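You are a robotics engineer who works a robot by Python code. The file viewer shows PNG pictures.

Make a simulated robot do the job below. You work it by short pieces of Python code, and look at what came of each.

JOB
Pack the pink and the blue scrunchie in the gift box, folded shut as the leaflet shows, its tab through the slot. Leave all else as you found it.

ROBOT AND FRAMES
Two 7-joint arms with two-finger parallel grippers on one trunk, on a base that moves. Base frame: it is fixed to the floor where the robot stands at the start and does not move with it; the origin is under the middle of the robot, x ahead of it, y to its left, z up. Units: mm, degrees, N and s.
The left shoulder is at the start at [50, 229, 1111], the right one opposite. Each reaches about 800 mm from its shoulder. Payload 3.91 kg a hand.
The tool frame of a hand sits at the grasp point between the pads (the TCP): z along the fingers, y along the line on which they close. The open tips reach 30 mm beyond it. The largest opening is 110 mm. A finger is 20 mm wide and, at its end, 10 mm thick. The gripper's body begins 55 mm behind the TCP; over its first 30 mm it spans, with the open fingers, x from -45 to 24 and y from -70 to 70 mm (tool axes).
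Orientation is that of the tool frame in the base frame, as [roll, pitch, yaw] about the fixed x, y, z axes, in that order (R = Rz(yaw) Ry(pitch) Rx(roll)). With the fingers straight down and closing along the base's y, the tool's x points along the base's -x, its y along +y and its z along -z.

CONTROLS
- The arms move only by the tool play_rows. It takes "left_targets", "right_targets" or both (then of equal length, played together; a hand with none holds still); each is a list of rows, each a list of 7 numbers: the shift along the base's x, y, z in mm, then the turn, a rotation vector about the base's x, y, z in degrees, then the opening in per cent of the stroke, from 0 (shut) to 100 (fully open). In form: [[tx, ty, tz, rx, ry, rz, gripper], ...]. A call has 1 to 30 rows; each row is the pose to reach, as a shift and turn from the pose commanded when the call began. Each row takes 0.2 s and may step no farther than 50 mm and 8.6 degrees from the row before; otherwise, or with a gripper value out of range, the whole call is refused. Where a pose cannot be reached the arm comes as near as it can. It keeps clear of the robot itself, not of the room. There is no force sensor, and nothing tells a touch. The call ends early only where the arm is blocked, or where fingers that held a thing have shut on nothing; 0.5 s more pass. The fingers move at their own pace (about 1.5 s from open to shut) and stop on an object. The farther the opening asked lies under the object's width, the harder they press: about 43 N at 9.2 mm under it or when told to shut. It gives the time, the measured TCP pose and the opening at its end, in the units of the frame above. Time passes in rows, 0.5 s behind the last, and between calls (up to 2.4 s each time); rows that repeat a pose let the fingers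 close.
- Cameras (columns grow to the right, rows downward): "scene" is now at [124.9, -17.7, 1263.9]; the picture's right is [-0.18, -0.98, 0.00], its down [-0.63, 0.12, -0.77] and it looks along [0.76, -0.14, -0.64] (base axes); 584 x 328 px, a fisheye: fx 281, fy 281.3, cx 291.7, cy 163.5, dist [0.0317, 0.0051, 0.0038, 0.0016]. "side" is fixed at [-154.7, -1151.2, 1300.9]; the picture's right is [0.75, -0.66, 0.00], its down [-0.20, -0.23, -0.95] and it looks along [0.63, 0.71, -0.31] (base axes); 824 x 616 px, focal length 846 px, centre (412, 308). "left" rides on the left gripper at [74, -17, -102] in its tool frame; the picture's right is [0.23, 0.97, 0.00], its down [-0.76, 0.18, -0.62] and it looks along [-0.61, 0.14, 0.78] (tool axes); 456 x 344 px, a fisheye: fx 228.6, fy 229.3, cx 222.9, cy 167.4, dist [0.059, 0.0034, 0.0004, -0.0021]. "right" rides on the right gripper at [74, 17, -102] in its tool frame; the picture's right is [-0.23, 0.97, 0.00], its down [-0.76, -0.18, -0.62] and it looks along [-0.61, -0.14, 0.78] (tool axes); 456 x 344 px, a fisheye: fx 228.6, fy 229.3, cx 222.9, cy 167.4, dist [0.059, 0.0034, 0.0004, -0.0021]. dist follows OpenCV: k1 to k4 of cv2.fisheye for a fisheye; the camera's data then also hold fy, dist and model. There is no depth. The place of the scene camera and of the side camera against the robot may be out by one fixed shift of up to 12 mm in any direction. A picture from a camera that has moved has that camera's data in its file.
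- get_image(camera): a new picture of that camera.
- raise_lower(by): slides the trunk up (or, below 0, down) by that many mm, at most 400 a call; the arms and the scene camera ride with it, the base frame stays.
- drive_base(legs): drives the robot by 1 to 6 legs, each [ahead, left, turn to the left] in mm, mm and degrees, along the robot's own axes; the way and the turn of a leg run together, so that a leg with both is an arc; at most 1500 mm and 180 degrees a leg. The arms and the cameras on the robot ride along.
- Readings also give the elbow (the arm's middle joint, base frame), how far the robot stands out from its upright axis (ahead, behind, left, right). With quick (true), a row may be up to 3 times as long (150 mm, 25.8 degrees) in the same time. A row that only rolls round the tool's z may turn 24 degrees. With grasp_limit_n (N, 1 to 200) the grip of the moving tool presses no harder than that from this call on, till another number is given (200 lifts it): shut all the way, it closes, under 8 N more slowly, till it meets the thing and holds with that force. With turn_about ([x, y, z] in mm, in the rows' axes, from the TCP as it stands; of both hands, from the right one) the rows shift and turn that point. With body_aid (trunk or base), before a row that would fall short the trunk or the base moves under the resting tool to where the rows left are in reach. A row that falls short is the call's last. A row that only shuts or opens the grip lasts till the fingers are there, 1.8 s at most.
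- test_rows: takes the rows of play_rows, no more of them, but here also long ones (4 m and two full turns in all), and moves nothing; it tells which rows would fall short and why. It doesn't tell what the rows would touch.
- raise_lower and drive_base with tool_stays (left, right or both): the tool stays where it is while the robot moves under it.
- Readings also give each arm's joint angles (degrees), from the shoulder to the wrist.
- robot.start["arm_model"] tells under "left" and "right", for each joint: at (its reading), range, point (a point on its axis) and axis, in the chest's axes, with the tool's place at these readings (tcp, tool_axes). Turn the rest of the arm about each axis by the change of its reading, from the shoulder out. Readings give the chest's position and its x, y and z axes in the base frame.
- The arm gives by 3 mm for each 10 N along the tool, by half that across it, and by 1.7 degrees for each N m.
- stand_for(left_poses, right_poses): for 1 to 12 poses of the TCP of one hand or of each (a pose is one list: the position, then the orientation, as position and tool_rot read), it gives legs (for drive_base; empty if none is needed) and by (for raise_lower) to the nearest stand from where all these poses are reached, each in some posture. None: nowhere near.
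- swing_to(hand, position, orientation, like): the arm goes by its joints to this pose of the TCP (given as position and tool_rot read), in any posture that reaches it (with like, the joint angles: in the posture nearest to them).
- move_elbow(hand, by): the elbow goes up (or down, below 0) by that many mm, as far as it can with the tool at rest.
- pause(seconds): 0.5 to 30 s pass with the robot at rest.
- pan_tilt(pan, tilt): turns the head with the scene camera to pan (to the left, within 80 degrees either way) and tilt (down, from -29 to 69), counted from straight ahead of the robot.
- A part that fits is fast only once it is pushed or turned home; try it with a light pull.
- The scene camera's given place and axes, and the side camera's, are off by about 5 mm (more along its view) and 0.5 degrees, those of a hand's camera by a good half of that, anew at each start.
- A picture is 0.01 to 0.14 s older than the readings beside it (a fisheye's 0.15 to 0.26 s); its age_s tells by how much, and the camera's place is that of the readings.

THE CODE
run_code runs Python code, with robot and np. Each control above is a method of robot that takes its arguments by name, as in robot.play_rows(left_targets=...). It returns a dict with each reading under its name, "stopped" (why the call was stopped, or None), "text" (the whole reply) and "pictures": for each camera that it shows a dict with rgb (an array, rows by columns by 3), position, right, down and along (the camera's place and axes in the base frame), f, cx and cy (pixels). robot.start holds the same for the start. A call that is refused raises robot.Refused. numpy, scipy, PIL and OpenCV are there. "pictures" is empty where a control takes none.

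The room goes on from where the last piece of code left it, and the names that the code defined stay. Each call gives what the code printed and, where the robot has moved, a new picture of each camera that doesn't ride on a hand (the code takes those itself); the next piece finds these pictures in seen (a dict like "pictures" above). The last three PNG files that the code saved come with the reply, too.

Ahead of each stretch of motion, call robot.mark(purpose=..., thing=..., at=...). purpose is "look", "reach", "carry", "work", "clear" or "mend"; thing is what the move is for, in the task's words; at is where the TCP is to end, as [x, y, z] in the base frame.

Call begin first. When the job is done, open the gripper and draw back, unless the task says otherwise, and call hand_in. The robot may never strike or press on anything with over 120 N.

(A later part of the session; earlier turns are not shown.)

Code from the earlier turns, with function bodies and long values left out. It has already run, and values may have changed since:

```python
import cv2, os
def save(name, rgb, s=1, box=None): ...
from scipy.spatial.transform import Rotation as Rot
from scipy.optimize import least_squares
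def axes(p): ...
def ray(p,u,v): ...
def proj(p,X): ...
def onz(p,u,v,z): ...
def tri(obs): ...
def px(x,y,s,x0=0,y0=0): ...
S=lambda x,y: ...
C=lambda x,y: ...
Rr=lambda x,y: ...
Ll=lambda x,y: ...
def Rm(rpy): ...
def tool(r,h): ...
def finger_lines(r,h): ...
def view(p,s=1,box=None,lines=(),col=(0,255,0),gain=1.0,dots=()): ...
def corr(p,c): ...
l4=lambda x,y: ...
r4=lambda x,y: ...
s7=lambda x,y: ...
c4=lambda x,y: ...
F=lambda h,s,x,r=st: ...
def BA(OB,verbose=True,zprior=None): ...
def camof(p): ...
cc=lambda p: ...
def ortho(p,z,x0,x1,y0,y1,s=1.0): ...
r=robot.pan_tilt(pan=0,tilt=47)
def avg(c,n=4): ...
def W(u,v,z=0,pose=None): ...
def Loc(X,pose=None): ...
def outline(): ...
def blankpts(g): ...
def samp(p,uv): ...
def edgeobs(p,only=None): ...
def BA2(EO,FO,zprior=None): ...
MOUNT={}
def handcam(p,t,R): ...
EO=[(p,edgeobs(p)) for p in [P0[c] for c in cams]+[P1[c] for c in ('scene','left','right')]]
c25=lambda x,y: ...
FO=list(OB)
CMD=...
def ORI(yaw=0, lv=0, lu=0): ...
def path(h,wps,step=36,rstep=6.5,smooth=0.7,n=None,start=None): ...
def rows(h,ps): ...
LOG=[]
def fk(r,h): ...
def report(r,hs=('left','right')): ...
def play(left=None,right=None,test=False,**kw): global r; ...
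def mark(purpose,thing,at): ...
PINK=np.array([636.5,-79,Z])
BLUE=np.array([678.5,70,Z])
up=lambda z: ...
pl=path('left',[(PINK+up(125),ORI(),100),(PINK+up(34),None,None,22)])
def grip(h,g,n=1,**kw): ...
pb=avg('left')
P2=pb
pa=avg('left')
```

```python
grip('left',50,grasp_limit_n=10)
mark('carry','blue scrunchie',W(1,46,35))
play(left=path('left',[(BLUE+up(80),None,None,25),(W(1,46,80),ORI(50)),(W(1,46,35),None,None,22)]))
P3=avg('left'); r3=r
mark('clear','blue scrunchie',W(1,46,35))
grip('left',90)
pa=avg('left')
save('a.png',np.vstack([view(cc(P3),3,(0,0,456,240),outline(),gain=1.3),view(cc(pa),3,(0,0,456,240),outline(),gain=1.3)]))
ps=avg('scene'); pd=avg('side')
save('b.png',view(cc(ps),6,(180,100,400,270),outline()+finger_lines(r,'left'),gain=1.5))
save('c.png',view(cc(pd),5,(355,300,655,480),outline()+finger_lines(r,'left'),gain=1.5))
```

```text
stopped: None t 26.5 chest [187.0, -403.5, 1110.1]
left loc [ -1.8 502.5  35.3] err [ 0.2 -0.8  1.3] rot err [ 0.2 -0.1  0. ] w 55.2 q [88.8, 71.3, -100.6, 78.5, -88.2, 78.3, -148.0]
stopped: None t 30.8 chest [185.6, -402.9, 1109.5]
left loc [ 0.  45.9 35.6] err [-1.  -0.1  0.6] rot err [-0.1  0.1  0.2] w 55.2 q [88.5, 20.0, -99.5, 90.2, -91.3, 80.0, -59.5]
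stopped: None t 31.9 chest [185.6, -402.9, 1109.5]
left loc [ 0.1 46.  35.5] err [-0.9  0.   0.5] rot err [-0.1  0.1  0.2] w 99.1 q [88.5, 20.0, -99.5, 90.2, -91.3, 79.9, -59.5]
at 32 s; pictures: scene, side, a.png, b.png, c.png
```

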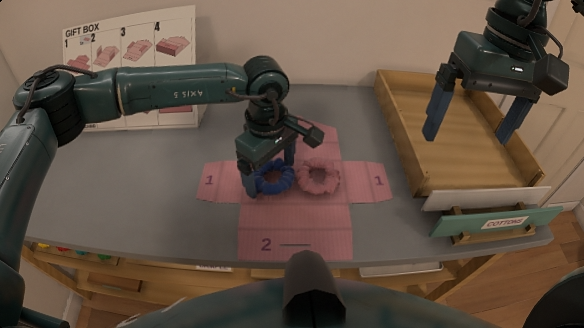

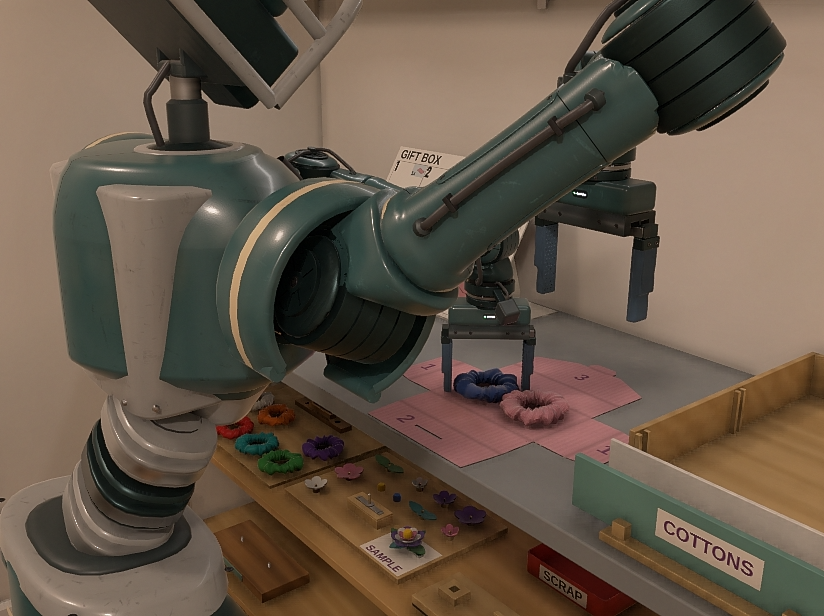

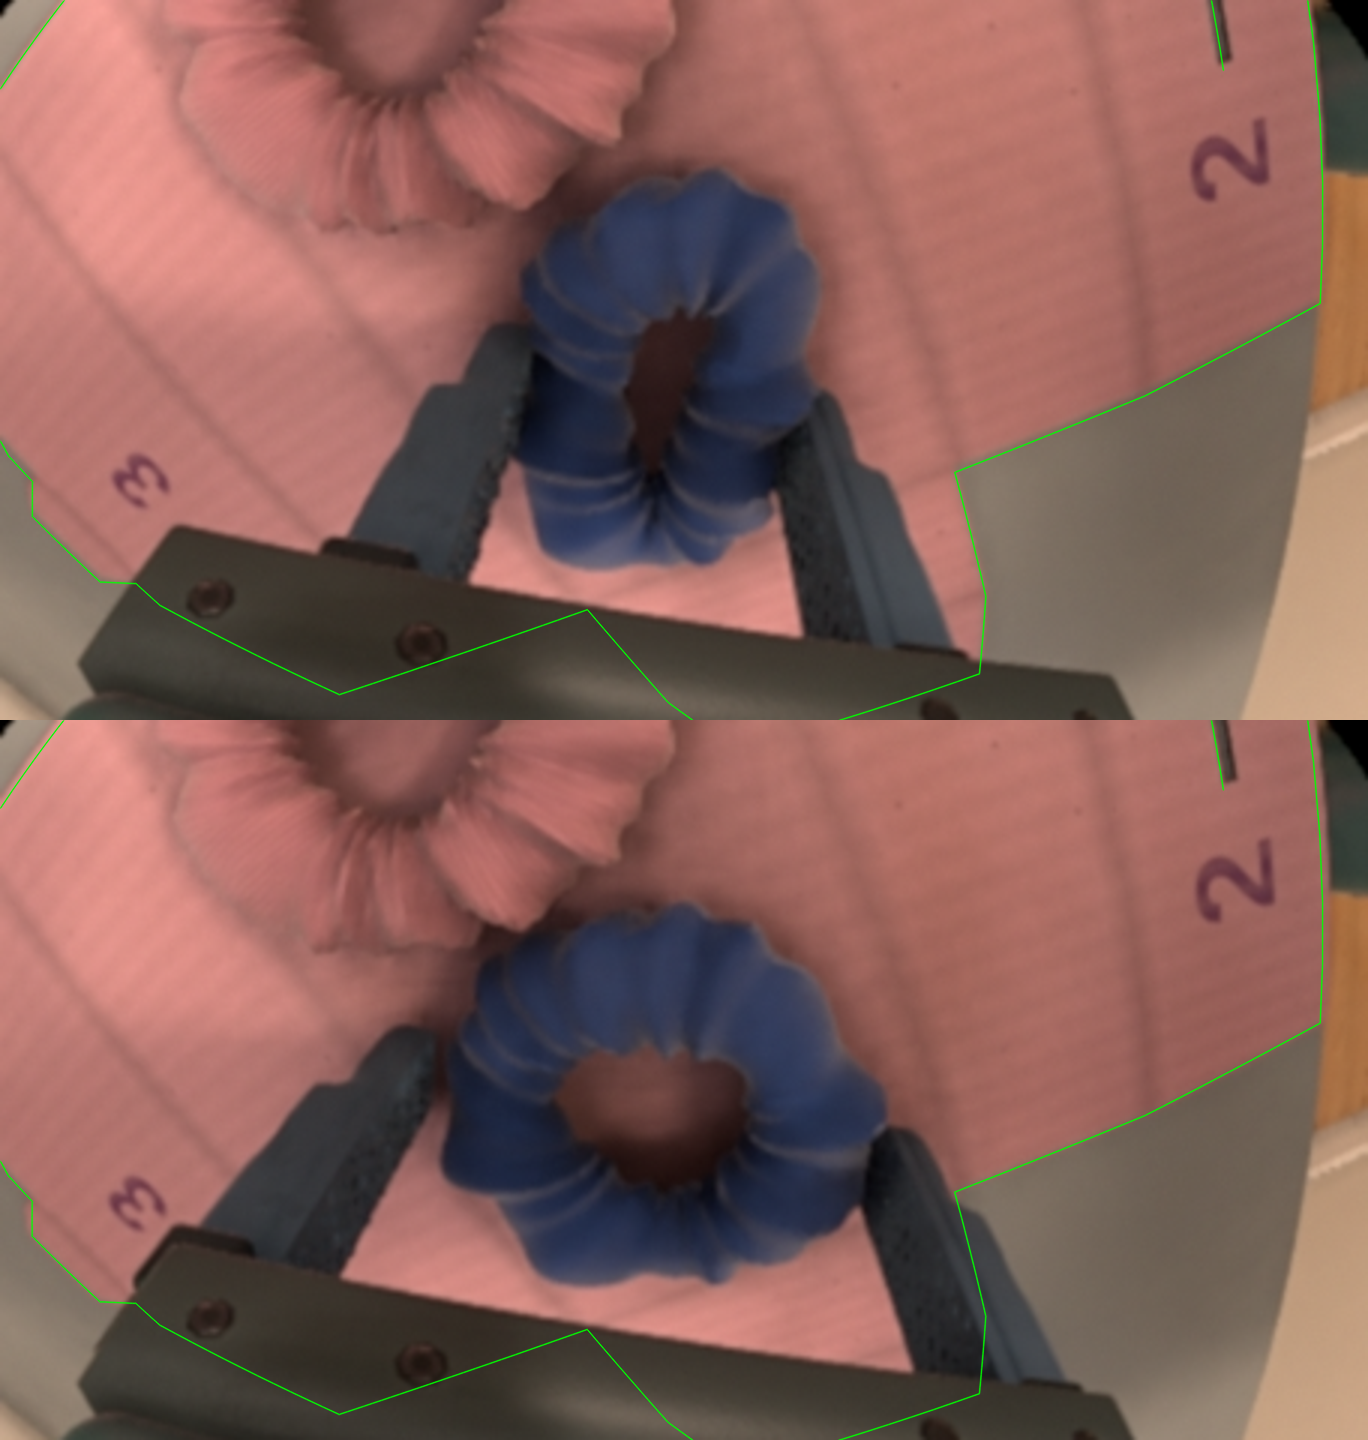

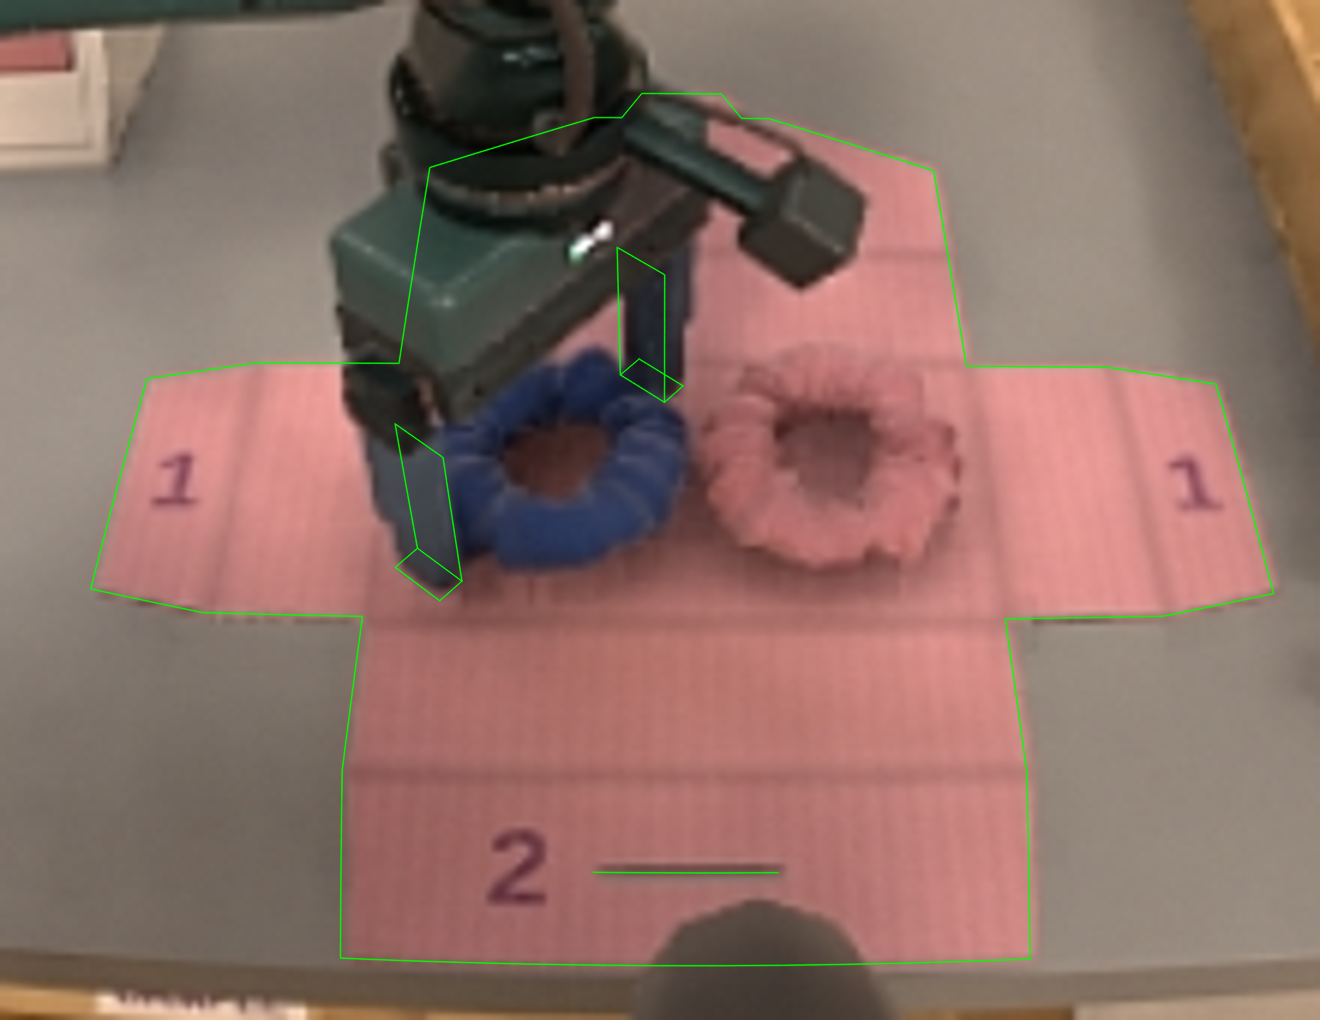

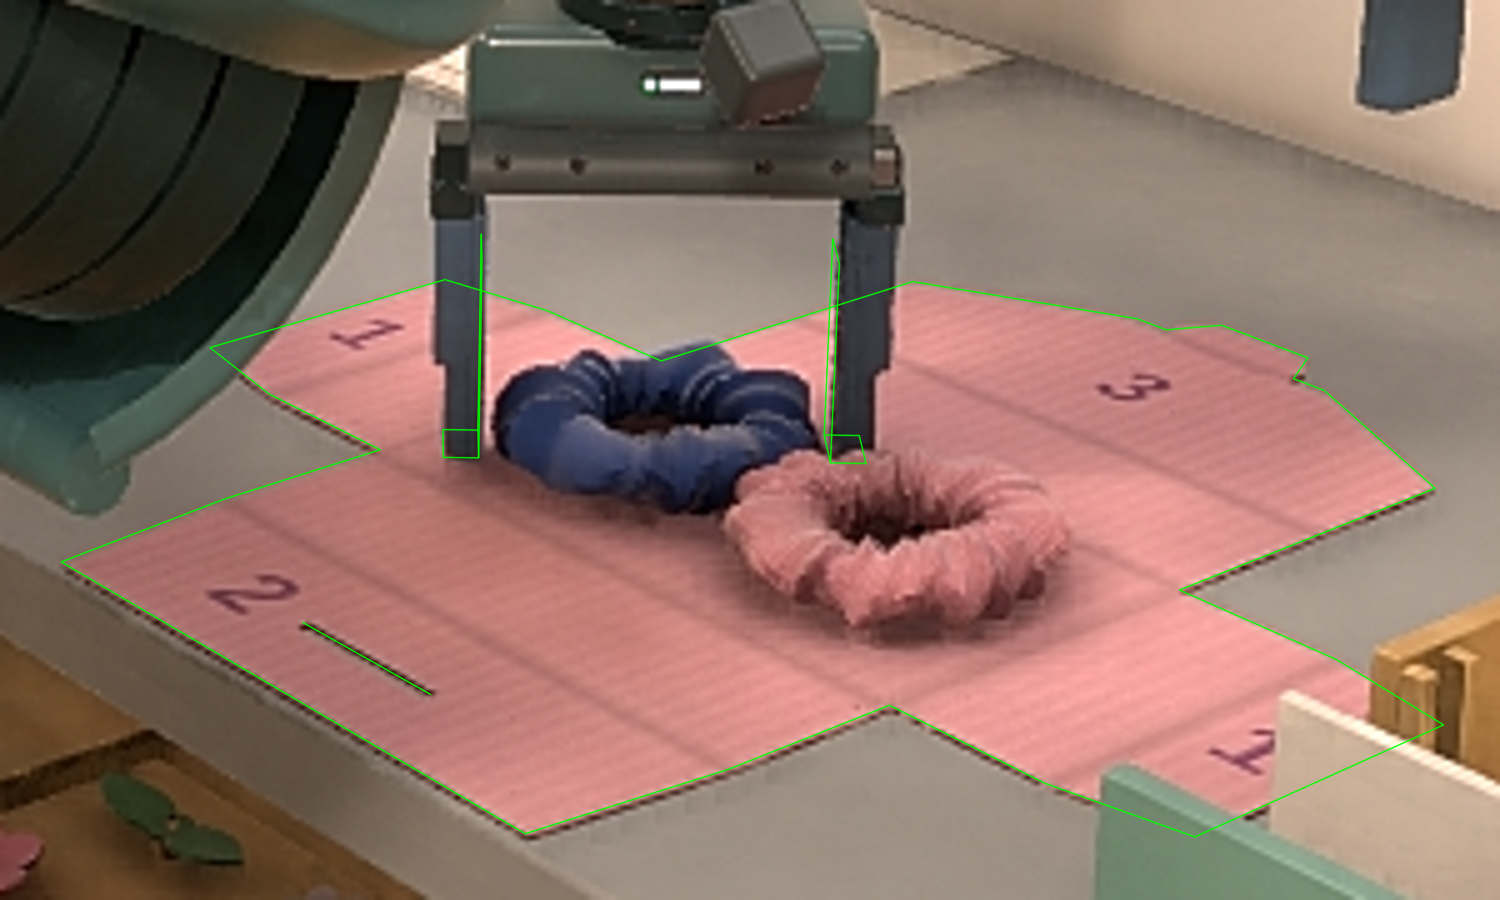

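```python
P4=avg('left')
print(np.abs(P4['rgb']-pa['rgb']).mean())
nb=lambda a,b: not a.startswith('C_')
EO2=EO+[(P2,edgeobs(P2,nb)),(P4,edgeobs(P4,nb))]
print([len(e) for p,e in EO2])
CAL,POSE,G=BA2(EO2,FO); Z=POSE[2]
qa=np.array(r['right_joint angles']); qb=np.array([100,22,-95,88,-82,90,-110.])
for t in np.linspace(0,1,9):
    rr=dict(r); rr['right_joint angles']=qa+(qb-qa)*t; print(Loc(fk(rr,'right')))
for rr,c in LOG: print(Loc(rr['left_position'])-Loc(c['left'][0]),Loc(fk(rr,'left'))-Loc(c['left'][0]))
def orthoL(p,z,u0,u1,v0,v1,s=4.0,grid=20):
    us=u1-(np.arange(int((u1-u0)*s))+.5)/s; vs=v1-(np.arange(int((v1-v0)*s))+.5)/s; V,U=np.meshgrid(vs,us)
    X=POSE[:3]+np.stack([U.ravel(),V.ravel(),np.full(U.size,z)],1)@Rm([0,0,POSE[3]]).T
    uv=proj(cc(p),X).reshape(*U.shape,2).astype(np.float32)
    im=(cv2.remap(np.asarray(p['rgb'],np.float32),uv[...,0],uv[...,1],cv2.INTER_CUBIC)*1.3).clip(0,255).astype(np.uint8)
    for u in range(int(np.ceil(u0/grid))*grid,int(u1)+1,grid):
        cv2.putText(im,str(u),(0,int((u1-u)*s)+4),0,0.4,(255,255,0),1)
        for v in range(int(np.ceil(v0/grid))*grid,int(v1)+1,grid):
            cv2.circle(im,(int((v1-v)*s),int((u1-u)*s)),1,(0,255,0),-1); cv2.putText(im,str(v),(int((v1-v)*s)-10,12),0,0.4,(255,255,0),1)
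    return im
save('a.png',orthoL(ps,12,-70,70,-120,120,5))
```

```text
6.406189083820663
[109, 144, 36, 54, 158, 108, 128, 48, 24]
{'scene': array([ -5.38,   5.4 , -10.01,  -0.29,   0.37,  -0.24]), 'side': array([-6.44, -4.92, -4.68,  0.01,  0.21, -0.04]), 'left': array([ 2.65,  0.79,  3.09,  0.07, -0.07,  0.04]), 'right': array([ 0.43,  0.31,  9.4 , -0.1 ,  0.02, -0.12])}
pose [ 649.85 -432.96  819.94   -3.55] [0.47 0.31 0.78 0.06] fe [-0.35  0.56 -0.01]
{'a': 56.1, 'b': 101.0, 'h': 52.6, 'hf': 54.6, 'hk': 56.5, 'sf': 39.7, 'st': 9.4, 'ff': 60.1, 'ft': 5.5, 'k1': 50.5, 'k2': 82.6, 'kw': 36.3, 'tl': 16.3, 'tw': 24.8, 'tw2': 16.8, 'sl': 31.5, 'sw': 26.2, 'ea': -1.4, 'eb': 0.3, 'kc': 81.0}
rms 0.4809503644103356 1052
[[-0.09  0.06  0.23 -0.01 -0.   -0.  ]
 [-0.03 -0.02 -0.01  0.    0.   -0.  ]
 [ 0.13 -0.01  0.1  -0.01  0.01 -0.  ]
 [ 0.21  0.01 -0.09 -0.    0.04  0.  ]
 [ 0.07 -0.04 -0.26  0.    0.01  0.  ]
 [ 0.13 -0.51  0.04  0.04  0.02  0.03]
 [-0.52  0.25  0.17 -0.01 -0.05 -0.  ]
 [ 0.4   0.99 -1.71  0.    0.01 -0.07]
 [-0.12 -0.17  1.06 -0.03 -0.03 -0.01]]
[-113.4 -221.1  253.2]
[ -97.6 -310.9  266.3]
[ -94.  -369.4  244.5]
[ -80.4 -379.1  200.3]
[ -52.1 -338.4  158.2]
[ -21.4 -261.8  135.1]
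[  -1.8 -174.4  130.5]
[   7.3 -102.7  135. ]
[ 20.6 -64.2 147.8]
[0.8 1.  0.1] [-0.7 -0.5  1.6]
[ 0.7  1.1 -0.1] [-0.5  0.   1.6]
[ 0.6 -1.6 -0.5] [ 1.  -1.6  0.2]
[ 0.6 -1.4 -0.7] [ 0.4 -1.6 -0.5]
[ 0.  -0.6  0.9] [ 0.7 -1.7  0.1]
[ 0.2 -0.8  1.3] [ 0.7 -1.7  0.1]
[-1.  -0.1  0.6] [-1.   0.1  0.5]
[-0.9  0.   0.5] [-0.9 -0.2  0.5]
at 32 s; pictures: a.png
```

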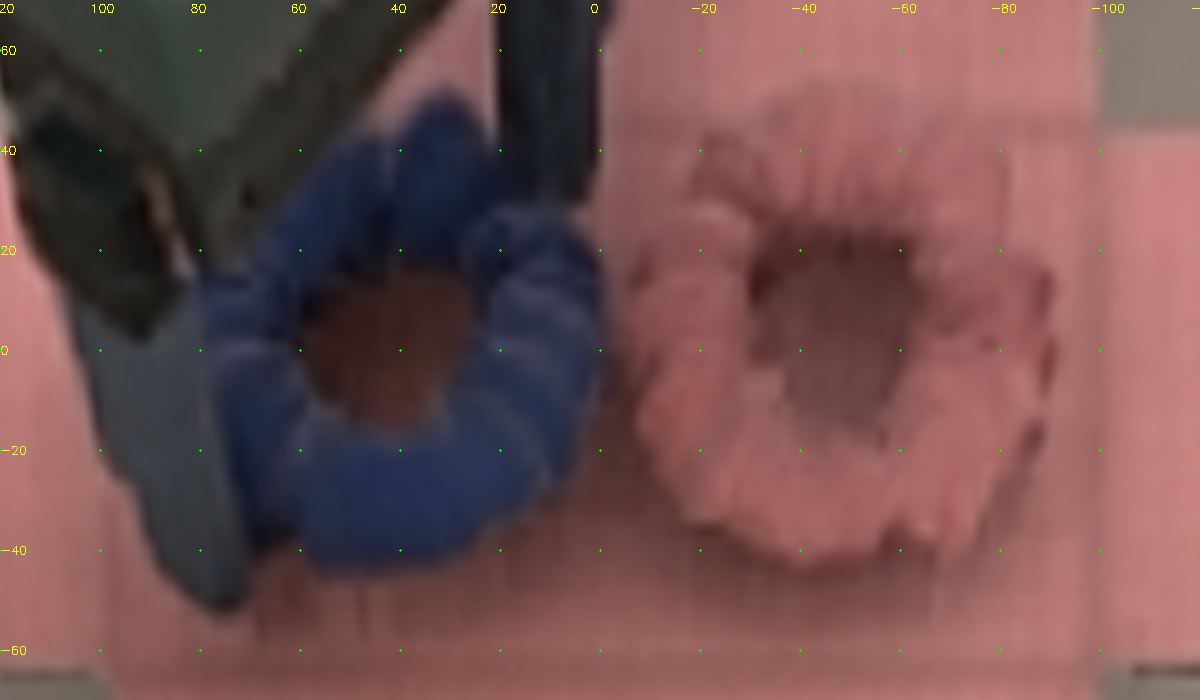

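```python
def TIP(u,v,z,R,pt=(0,0,30)): return W(u,v,z)-R@np.array(pt,float)
EL=G['b']+G['h']+G['sf']; print(EL)
RL=ORI(0,-2); ptL=(0,-10.5,30)
mark('reach','left side flap of the gift box',TIP(0,EL+6,6,RL,ptL))
play(left=path('left',[(W(1,46,72),None,90,20),(W(0,EL+10,66),RL,20),(TIP(0,EL+6,6,RL,ptL),RL,0,20)]),grasp_limit_n=200)
mark('reach','gift box floor, to hold it down',W(5,-47,28))
eul=lambda R:[float(x) for x in Rot.from_matrix(R).as_euler('xyz',degrees=True)]
r=robot.swing_to(hand='right',position=[float(x) for x in W(5,-50,170)],orientation=eul(ORI()),like=[100,22,-95,88,-82,90,-110.])
CMD['right']=[W(5,-50,170),ORI(),100.]
report(r)
pa=avg('left')
save('a.png',view(cc(pa),4,(60,20,400,240),outline()+finger_lines(r,'left'),gain=1.3))
```

```text
193.37401411610085
stopped: None t 34.9 chest [185.7, -402.9, 1109.5]
left loc [  0.8 209.1  35.9] err [ 0.8  0.3 -0.5] rot err [-0.1 -0.2  0.2] w 0.0 q [90.2, 44.8, -101.6, 100.6, -93.1, 80.2, -123.7]
Traceback (most recent call last):
  File "code16", line 9, in <module>
    r=robot.swing_to(hand='right',position=[float(x) for x in W(5,-50,170)],orientation=eul(ORI()),like=[100,22,-95,88,-82,90,-110.])
Refused: it found no way there; nothing moved
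at 35 s; pictures: scene, side
```

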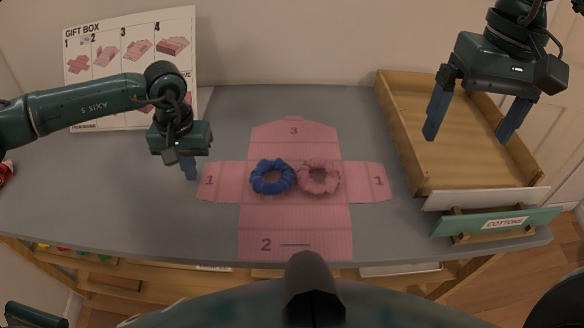

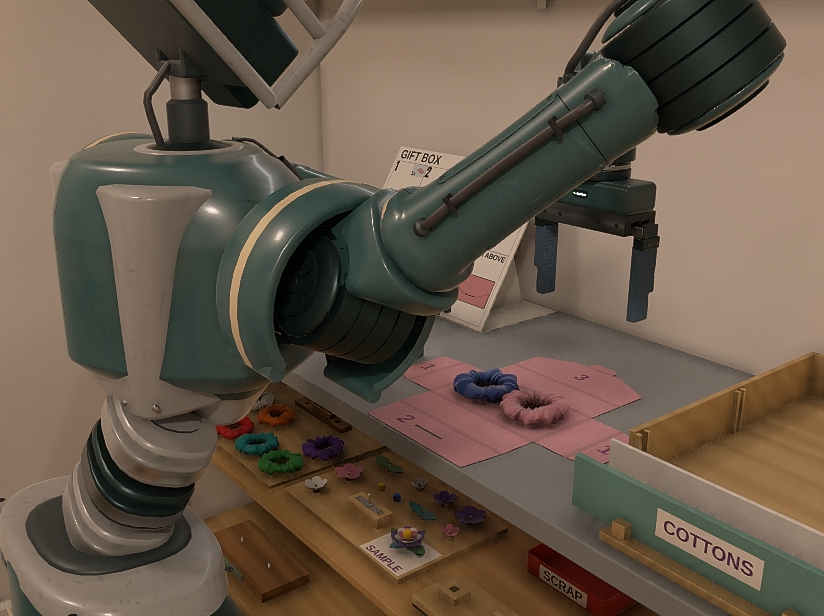

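```python
done=False
for tgt in [(5,-50,130),(0,-90,140),(0,-90,200),(-20,-140,150),(-20,-140,220),(-40,-200,200),(-60,-230,250)]:
    for like in ([90,25,-99,90,-91,80,-110.],[107,28,-90,90,-75,97,-116.]):
        try:
            r=robot.swing_to(hand='right',position=[float(x) for x in W(*tgt)],orientation=eul(ORI()),like=like); done=True; break
        except robot.Refused as e: print(tgt,like,e)
    if done: break
if done:
    CMD['right']=[W(*tgt),ORI(),100.]; print(tgt); report(r)
pa=avg('left')
save('a.png',view(cc(pa),4,(60,20,400,240),outline()+finger_lines(r,'left'),gain=1.3))
```

```text
(5, -50, 130) [90, 25, -99, 90, -91, 80, -110.0] it found no way there; nothing moved
(5, -50, 130) [107, 28, -90, 90, -75, 97, -116.0] it found no way there; nothing moved
(0, -90, 140) [90, 25, -99, 90, -91, 80, -110.0] it found no way there; nothing moved
(0, -90, 140) [107, 28, -90, 90, -75, 97, -116.0] it found no way there; nothing moved
(0, -90, 200) [90, 25, -99, 90, -91, 80, -110.0] it found no way there; nothing moved
(0, -90, 200) [107, 28, -90, 90, -75, 97, -116.0] it found no way there; nothing moved
(-20, -140, 150)
stopped: None t 39.5 chest [186.7, -403.7, 1110.3]
left loc [  0.9 208.6  36.3] err [ 0.9 -0.2 -0.1] rot err [-0.1 -0.2  0.2] w 0.0 q [90.1, 44.8, -101.7, 100.6, -93.2, 80.0, -123.6]
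right loc [ -18.6 -141.2  149.2] err [ 1.4 -1.2 -0.8] rot err [0.1 0.3 0. ] w 110.2 q [98.6, 38.6, -91.8, 104.0, -82.6, 91.8, -114.4]
at 40 s; pictures: scene, side, a.png
```

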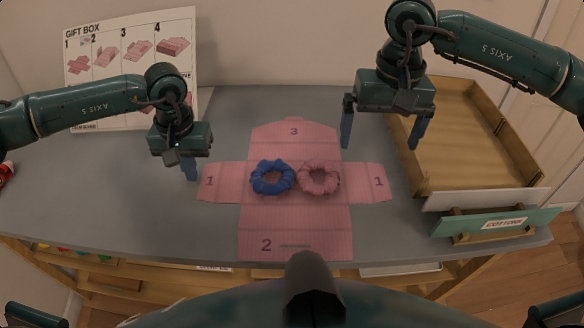

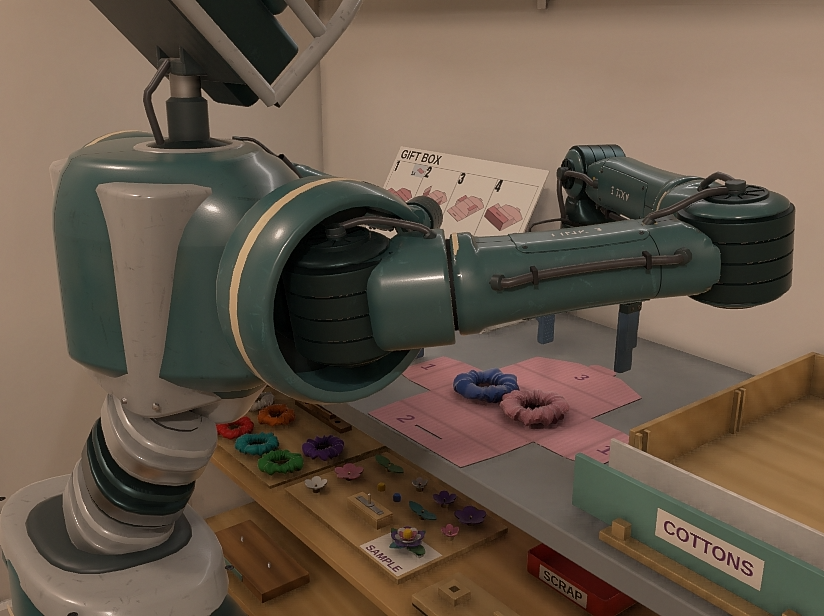

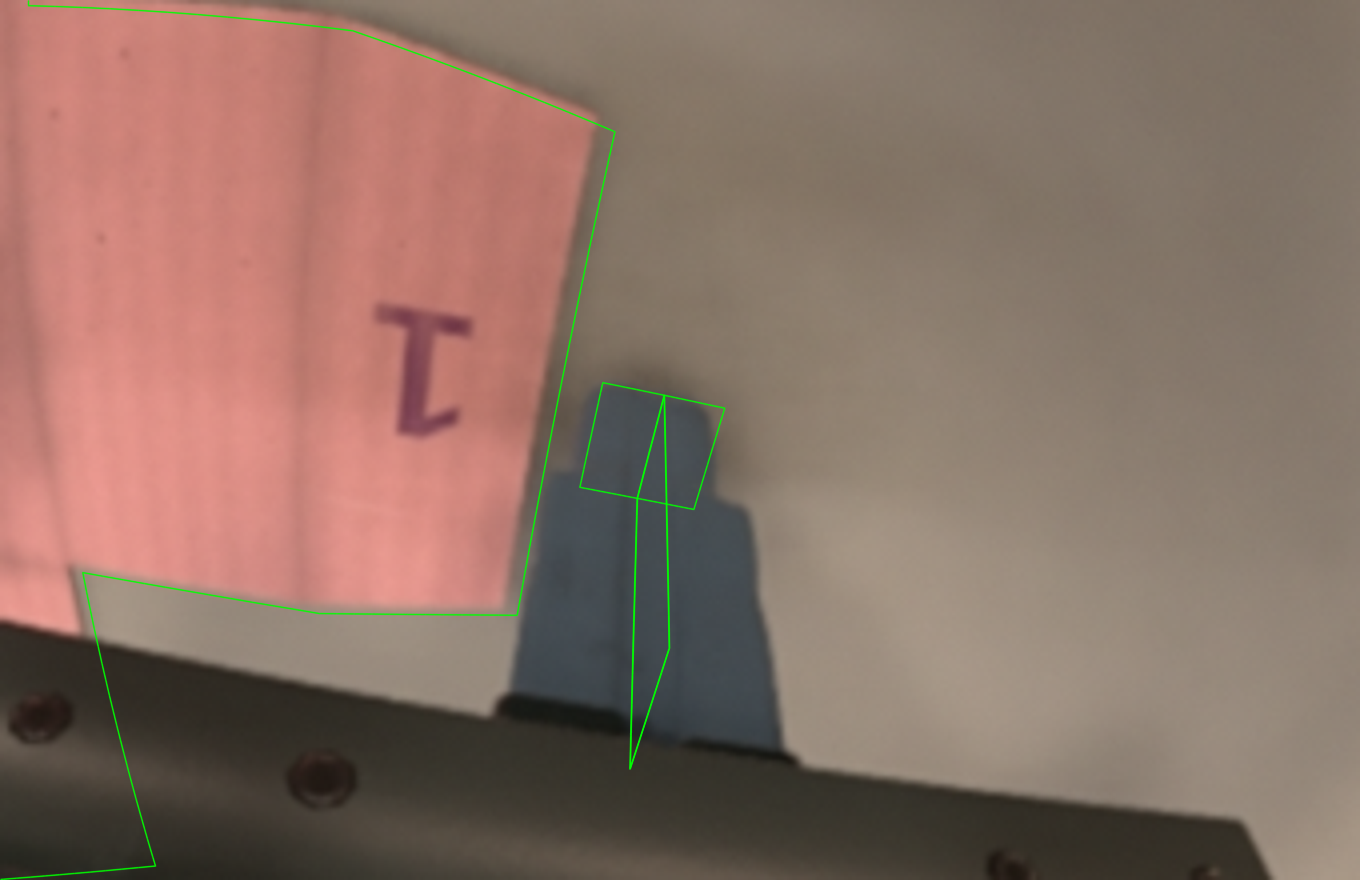

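```python
def shiftcam(p,d,rv=(0,0,0)):
    q=dict(p); q['position']=p['position']+d; B=Rot.from_rotvec(np.radians(rv)).as_matrix()@axes(p); q['right'],q['down'],q['along']=B.T; return q
def camtool(p):
    m,A=MOUNT[p['cam']]; R=axes(p)@A.T; return p['position']-R@m,R
def selfloc(p,only=None,it=3):
    x=np.zeros(6); bp=blankpts(G)
    for k in range(it):
        e=edgeobs(shiftcam(p,x[:3],x[3:]),only)
        X=np.array([W(*(np.array(bp[a])*(1-t)+np.array(bp[b])*t)) for a,b,t,_,_ in e]); U=np.array([o[3] for o in e]); N=np.array([o[4] for o in e])
        f=lambda x:np.concatenate([((proj(cc(shiftcam(p,x[:3],x[3:])),X)-U)*N).sum(1)/0.35,x/[3,3,3,.15,.15,.3]])
        s=least_squares(f,x,loss='soft_l1'); x=s.x
    q=shiftcam(p,x[:3],x[3:]); print('selfloc',p['cam'],len(e),x,'rms',np.sqrt(np.mean(s.fun**2)).round(2), ('tcp',Loc(camtool(q)[0])) if p['cam'] in MOUNT else '')
    return q
q=selfloc(pa,nb); pr_=avg('right'); q=selfloc(pr_,nb); q=selfloc(avg('side'),nb)
P5=(pa,pr_)
mark('reach','gift box floor, to hold it down',W(4,-46,28))
play(right=path('right',[(W(4,-46,75),ORI(),0),(W(4,-46,38),None,None,20),(W(4,-46,28),None,None,6)]),grasp_limit_n=200)
mark('reach','left side flap of the gift box',TIP(0,EL+3,-2.2,RL,ptL))
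play(left=path('left',[(TIP(0,EL+3,-2.2,RL,ptL),RL,0,5)],smooth=0.3))
pa=avg('left'); pb=avg('right')
qa=selfloc(pa,nb); qb=selfloc(pb,nb)
save('a.png',view(cc(qa),4,(60,20,400,240),outline(),gain=1.3))
save('b.png',view(cc(qb),3,(0,0,456,260),outline(),gain=1.1))
```

```text
selfloc left 28 [ 1.   3.3 -2.5 -0.1 -0.6 -0.1] rms 1.19 ('tcp', array([  1.9, 209.6,  36.2]))
selfloc right 65 [-0.5  0.1 -0.1 -0.   0.  -0.1] rms 0.35 ('tcp', array([ -20. , -139.8,  150.1]))
selfloc side 80 [-0.9  3.5 -0.5  0.  -0.  -0.2] rms 0.5 
stopped: None t 42.5 chest [185.8, -403.4, 1111.5]
right loc [  3.9 -43.8  32.4] err [-0.1  2.2  4.4] rot err [-0.1 -0.1 -0.2] w 0.0 q [86.4, 20.1, -97.7, 89.2, -93.3, 81.2, -110.2]
stopped: None t 43.3 chest [185.5, -403.3, 1111.4]
left loc [ -0.1 206.6  29.3] err [-0.1  0.7  1.1] rot err [-0.1 -0.2  0.2] w 0.0 q [89.3, 44.2, -101.9, 100.2, -93.8, 79.3, -123.2]
selfloc left 26 [ 0.8  2.   1.8 -0.1 -0.1 -0. ] rms 1.25 ('tcp', array([  0.8, 207.3,  32.1]))
selfloc right 32 [ 1.6  0.9  0.6  0.  -0.  -0.1] rms 0.53 ('tcp', array([  4.9, -45.1,  31.7]))
at 43 s; pictures: scene, side, a.png, b.png
```

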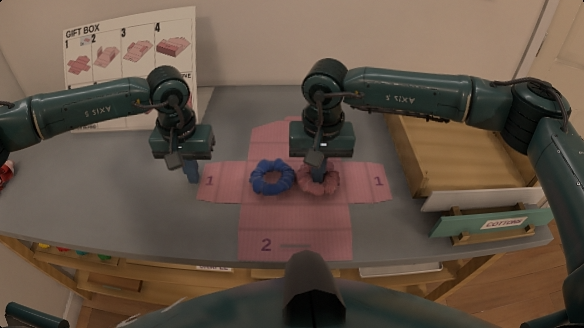

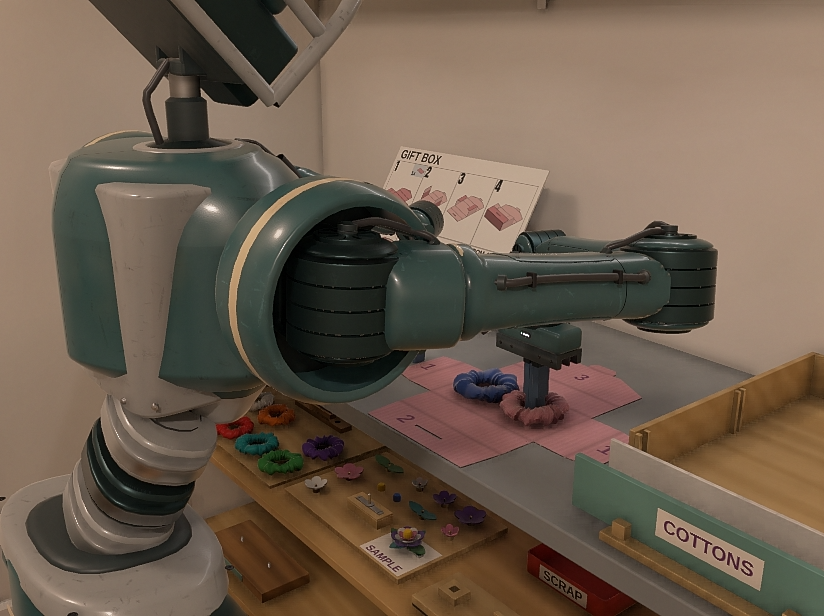

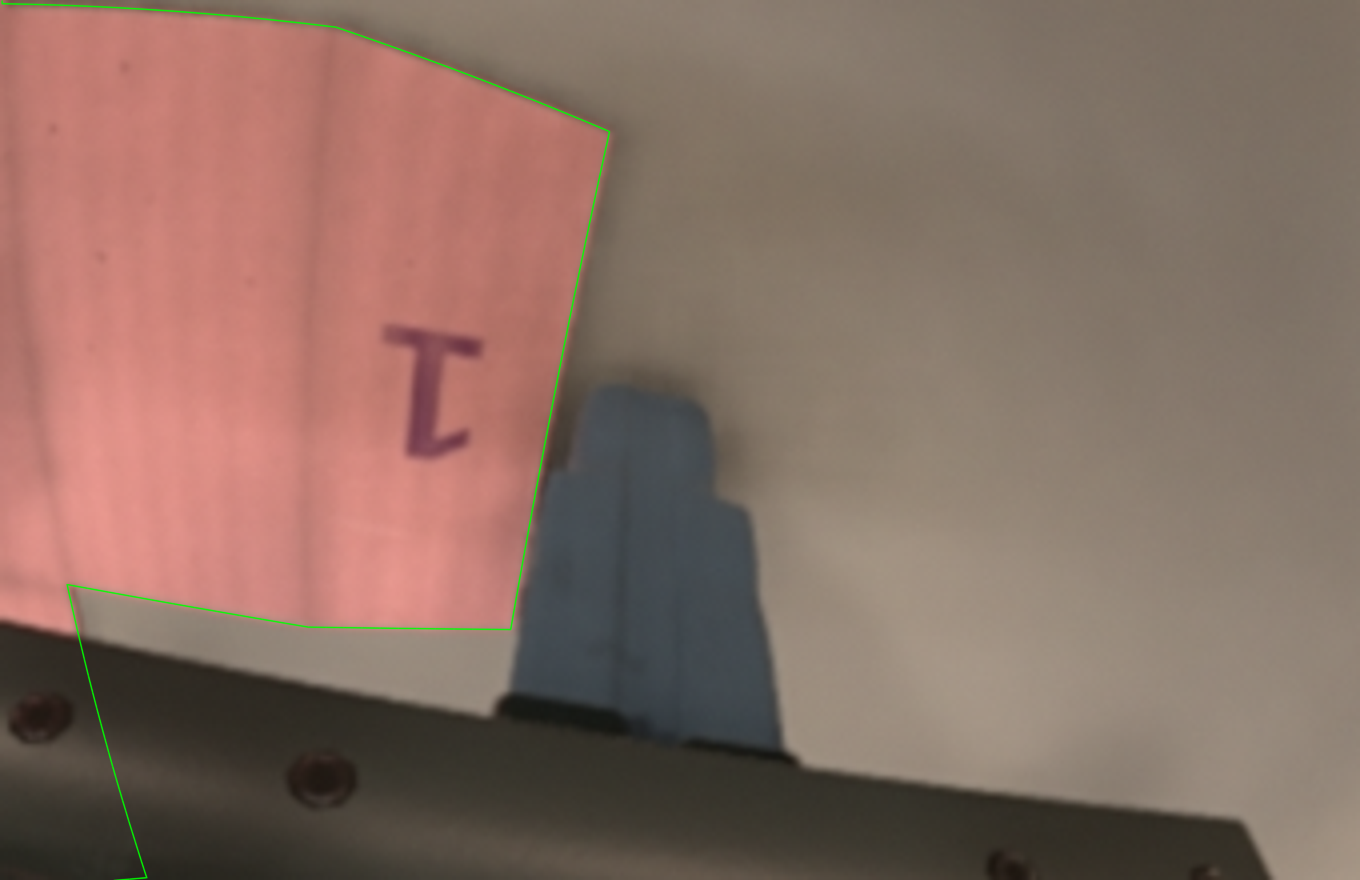

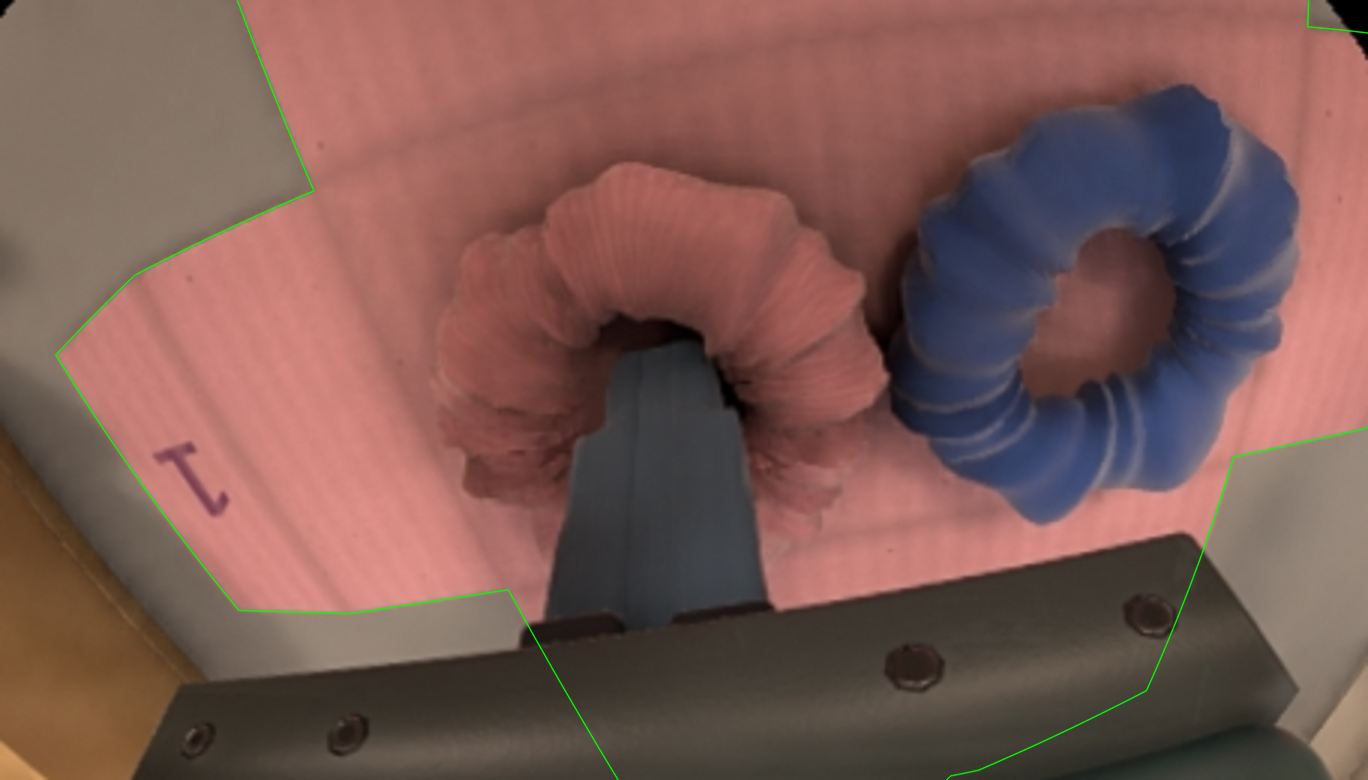

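```python
pa2=avg('left'); pb2=avg('right')
lo=lambda a,b: (a[0]=='L' or b[0]=='L')
qa=selfloc(P5[0],lo); qa=selfloc(pa,lo); qa=selfloc(pa2,lo); qb=selfloc(pb2,nb)
rr=robot.get_image(camera='left'); print({k:v for k,v in rr.items() if k!='pictures'})
for rr,c in LOG[-3:]:
    for h in ('left','right'): print(h,Loc(c[h][0]),Loc(rr[h+'_position']),Loc(fk(rr,h)))
save('a.png',np.hstack([orthoL(qa,0,-70,70,130,230,7,10),orthoL(selfloc(P5[0],lo),0,-70,70,130,230,7,10)]))
```

```text
selfloc left 23 [ 0.4  3.2 -3.2 -0.  -0.9 -0. ] rms 1.38 ('tcp', array([  1.8, 209.6,  35.9]))
selfloc left 20 [ 0.1  1.7  0.7 -0.  -0.5 -0. ] rms 1.07 ('tcp', array([  0.8, 207.3,  31.6]))
selfloc left 20 [ 0.1  1.8  0.6 -0.  -0.5 -0. ] rms 1.09 ('tcp', array([  0.8, 207.3,  31.6]))
selfloc right 32 [ 1.6  0.9  0.6  0.  -0.  -0.1] rms 0.53 ('tcp', array([  4.9, -45.1,  31.7]))
{'stopped': None, 'text': 'taken', 'taken': ''}
left [  0.  208.8  36.3] [  0.8 209.1  35.9] [ -0.3 209.   37. ]
right [-112.5 -220.9  252.6] [-112.7 -221.6  252.4] [-113.3 -221.1  253.2]
left [  0.  208.8  36.3] [  0.5 208.7  36.4] [ -0.1 208.3  37.4]
right [  4. -46.  28.] [  3.9 -43.8  32.4] [  4.3 -45.3  32.7]
left [  0.  205.8  28.1] [ -0.1 206.6  29.3] [ -0.1 205.5  31.2]
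right [  4. -46.  28.] [  3.9 -43.7  32.4] [  4.  -45.5  32.7]
selfloc left 23 [ 0.4  3.2 -3.2 -0.  -0.9 -0. ] rms 1.38 ('tcp', array([  1.8, 209.6,  35.9]))
at 43 s; pictures: a.png
```

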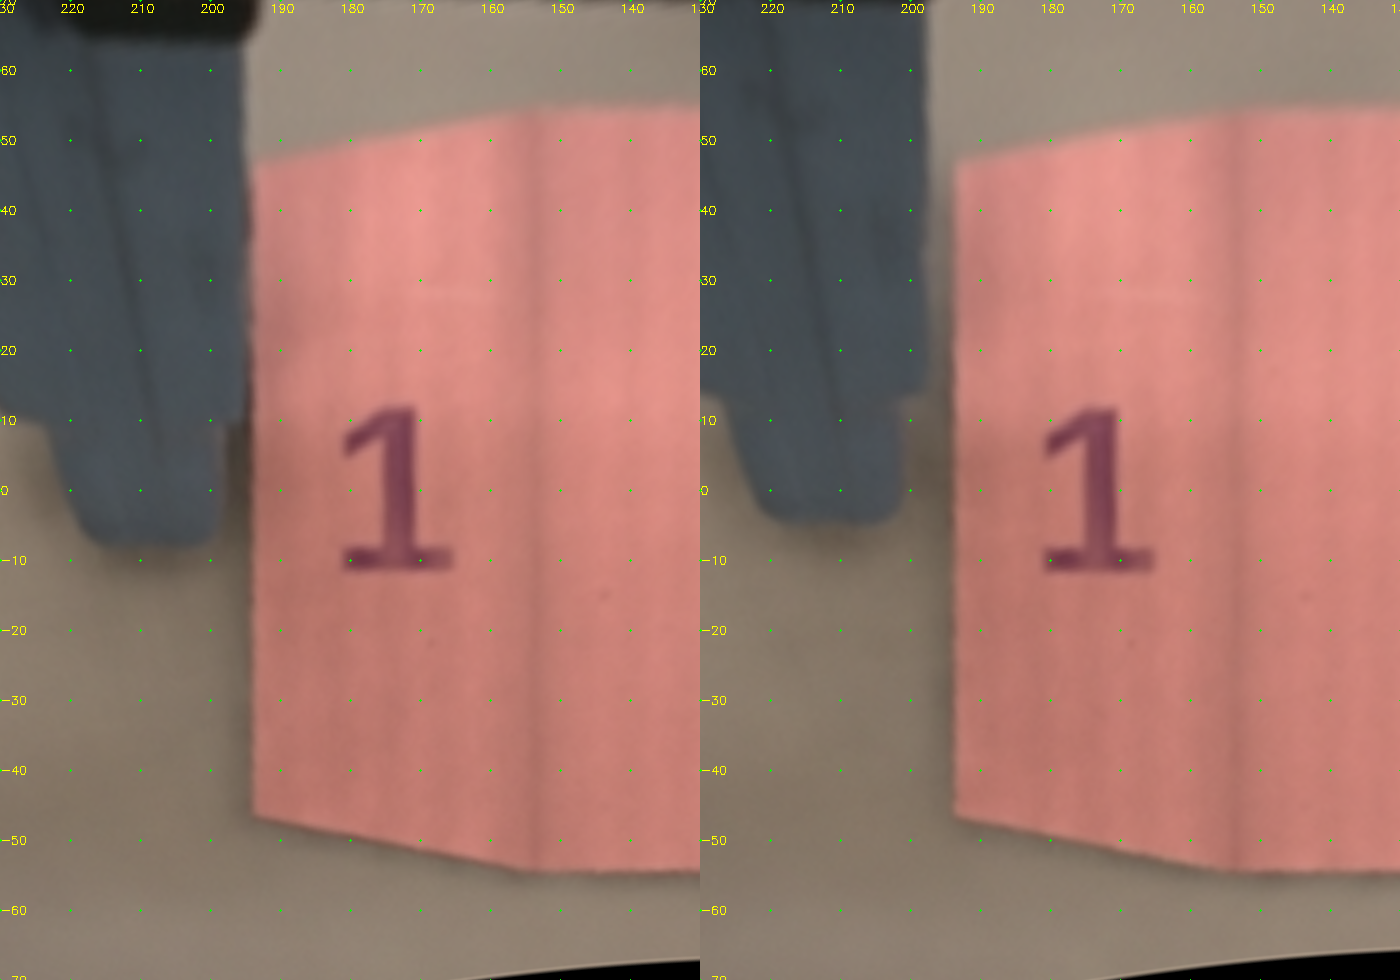

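```python
EO3=EO2+[(P5[1],edgeobs(P5[1],nb)),(pb2,edgeobs(qb,nb))]
CAL,POSE,G=BA2(EO3,FO,zprior=(821.6,0.1)); Z=POSE[2]
EL=G['b']+G['h']+G['sf']
def DL(u,v,z): return Rm([0,0,POSE[3]])@np.array([u,v,z],float)
p0=CMD['left'][0].copy()
mark('work','left side flap of the gift box',p0+DL(0,-4.4,1.0))
play(left=[[p0+DL(0,-1.5,1.0),RL,0],[p0+DL(0,-3.2,1.0),RL,0],[p0+DL(0,-4.4,1.0),RL,0]])
pa=avg('left'); pb=avg('right')
print(Loc(CMD['left'][0]+RL@np.array(ptL)),EL)
save('a.png',view(pa,4,(60,0,400,240),gain=1.3))
```

```text
{'scene': array([ -5.4 ,   4.62, -11.19,  -0.31,   0.39,  -0.25]), 'side': array([-6.52, -5.93, -4.38,  0.02,  0.2 , -0.04]), 'left': array([ 2.65,  1.48,  1.63,  0.1 , -0.06,  0.05]), 'right': array([ 0.5 ,  0.96,  8.  , -0.08, -0.  , -0.1 ])}
pose [ 649.11 -433.01  821.57   -3.54] [0.39 0.26 0.1  0.05] fe [-0.3   0.9  -0.71]
{'a': 56.0, 'b': 100.9, 'h': 52.7, 'hf': 54.5, 'hk': 56.5, 'sf': 39.6, 'st': 9.5, 'ff': 60.1, 'ft': 5.5, 'k1': 50.4, 'k2': 82.5, 'kw': 36.3, 'tl': 16.2, 'tw': 24.8, 'tw2': 16.7, 'sl': 31.5, 'sw': 26.2, 'ea': -1.5, 'eb': 0.3, 'kc': 80.8}
rms 0.48893005111826915 1162
[[-0.08  0.03  0.31  0.    0.   -0.01]
 [-0.03 -0.03 -0.01  0.    0.   -0.  ]
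 [ 0.03  0.    0.03 -0.01 -0.   -0.  ]
 [ 0.14  0.08 -0.09 -0.01  0.03 -0.01]
 [ 0.05 -0.01 -0.35 -0.01  0.    0.  ]
 [ 0.1  -0.61  0.06  0.05  0.01  0.03]
 [-0.64  0.18  0.16 -0.   -0.03 -0.03]
 [ 0.36  0.88 -1.8   0.01  0.03 -0.07]
 [ 0.28 -0.13  1.09 -0.03 -0.01  0.  ]
 [-0.35 -0.45 -0.16  0.03 -0.03  0.01]
 [ 0.88  1.25  0.22 -0.04  0.02  0.04]]
stopped: None t 44.2 chest [185.6, -403.3, 1111.4]
left loc [  0.3 202.7  29.3] err [-0.5  1.2  1.8] rot err [-0.  -0.3  0.2] w 0.0 q [89.3, 43.6, -101.9, 100.3, -93.9, 79.5, -122.6]
[  0.8 192.1  -2.8] 193.22479318660803
at 44 s; pictures: scene, side, a.png
```

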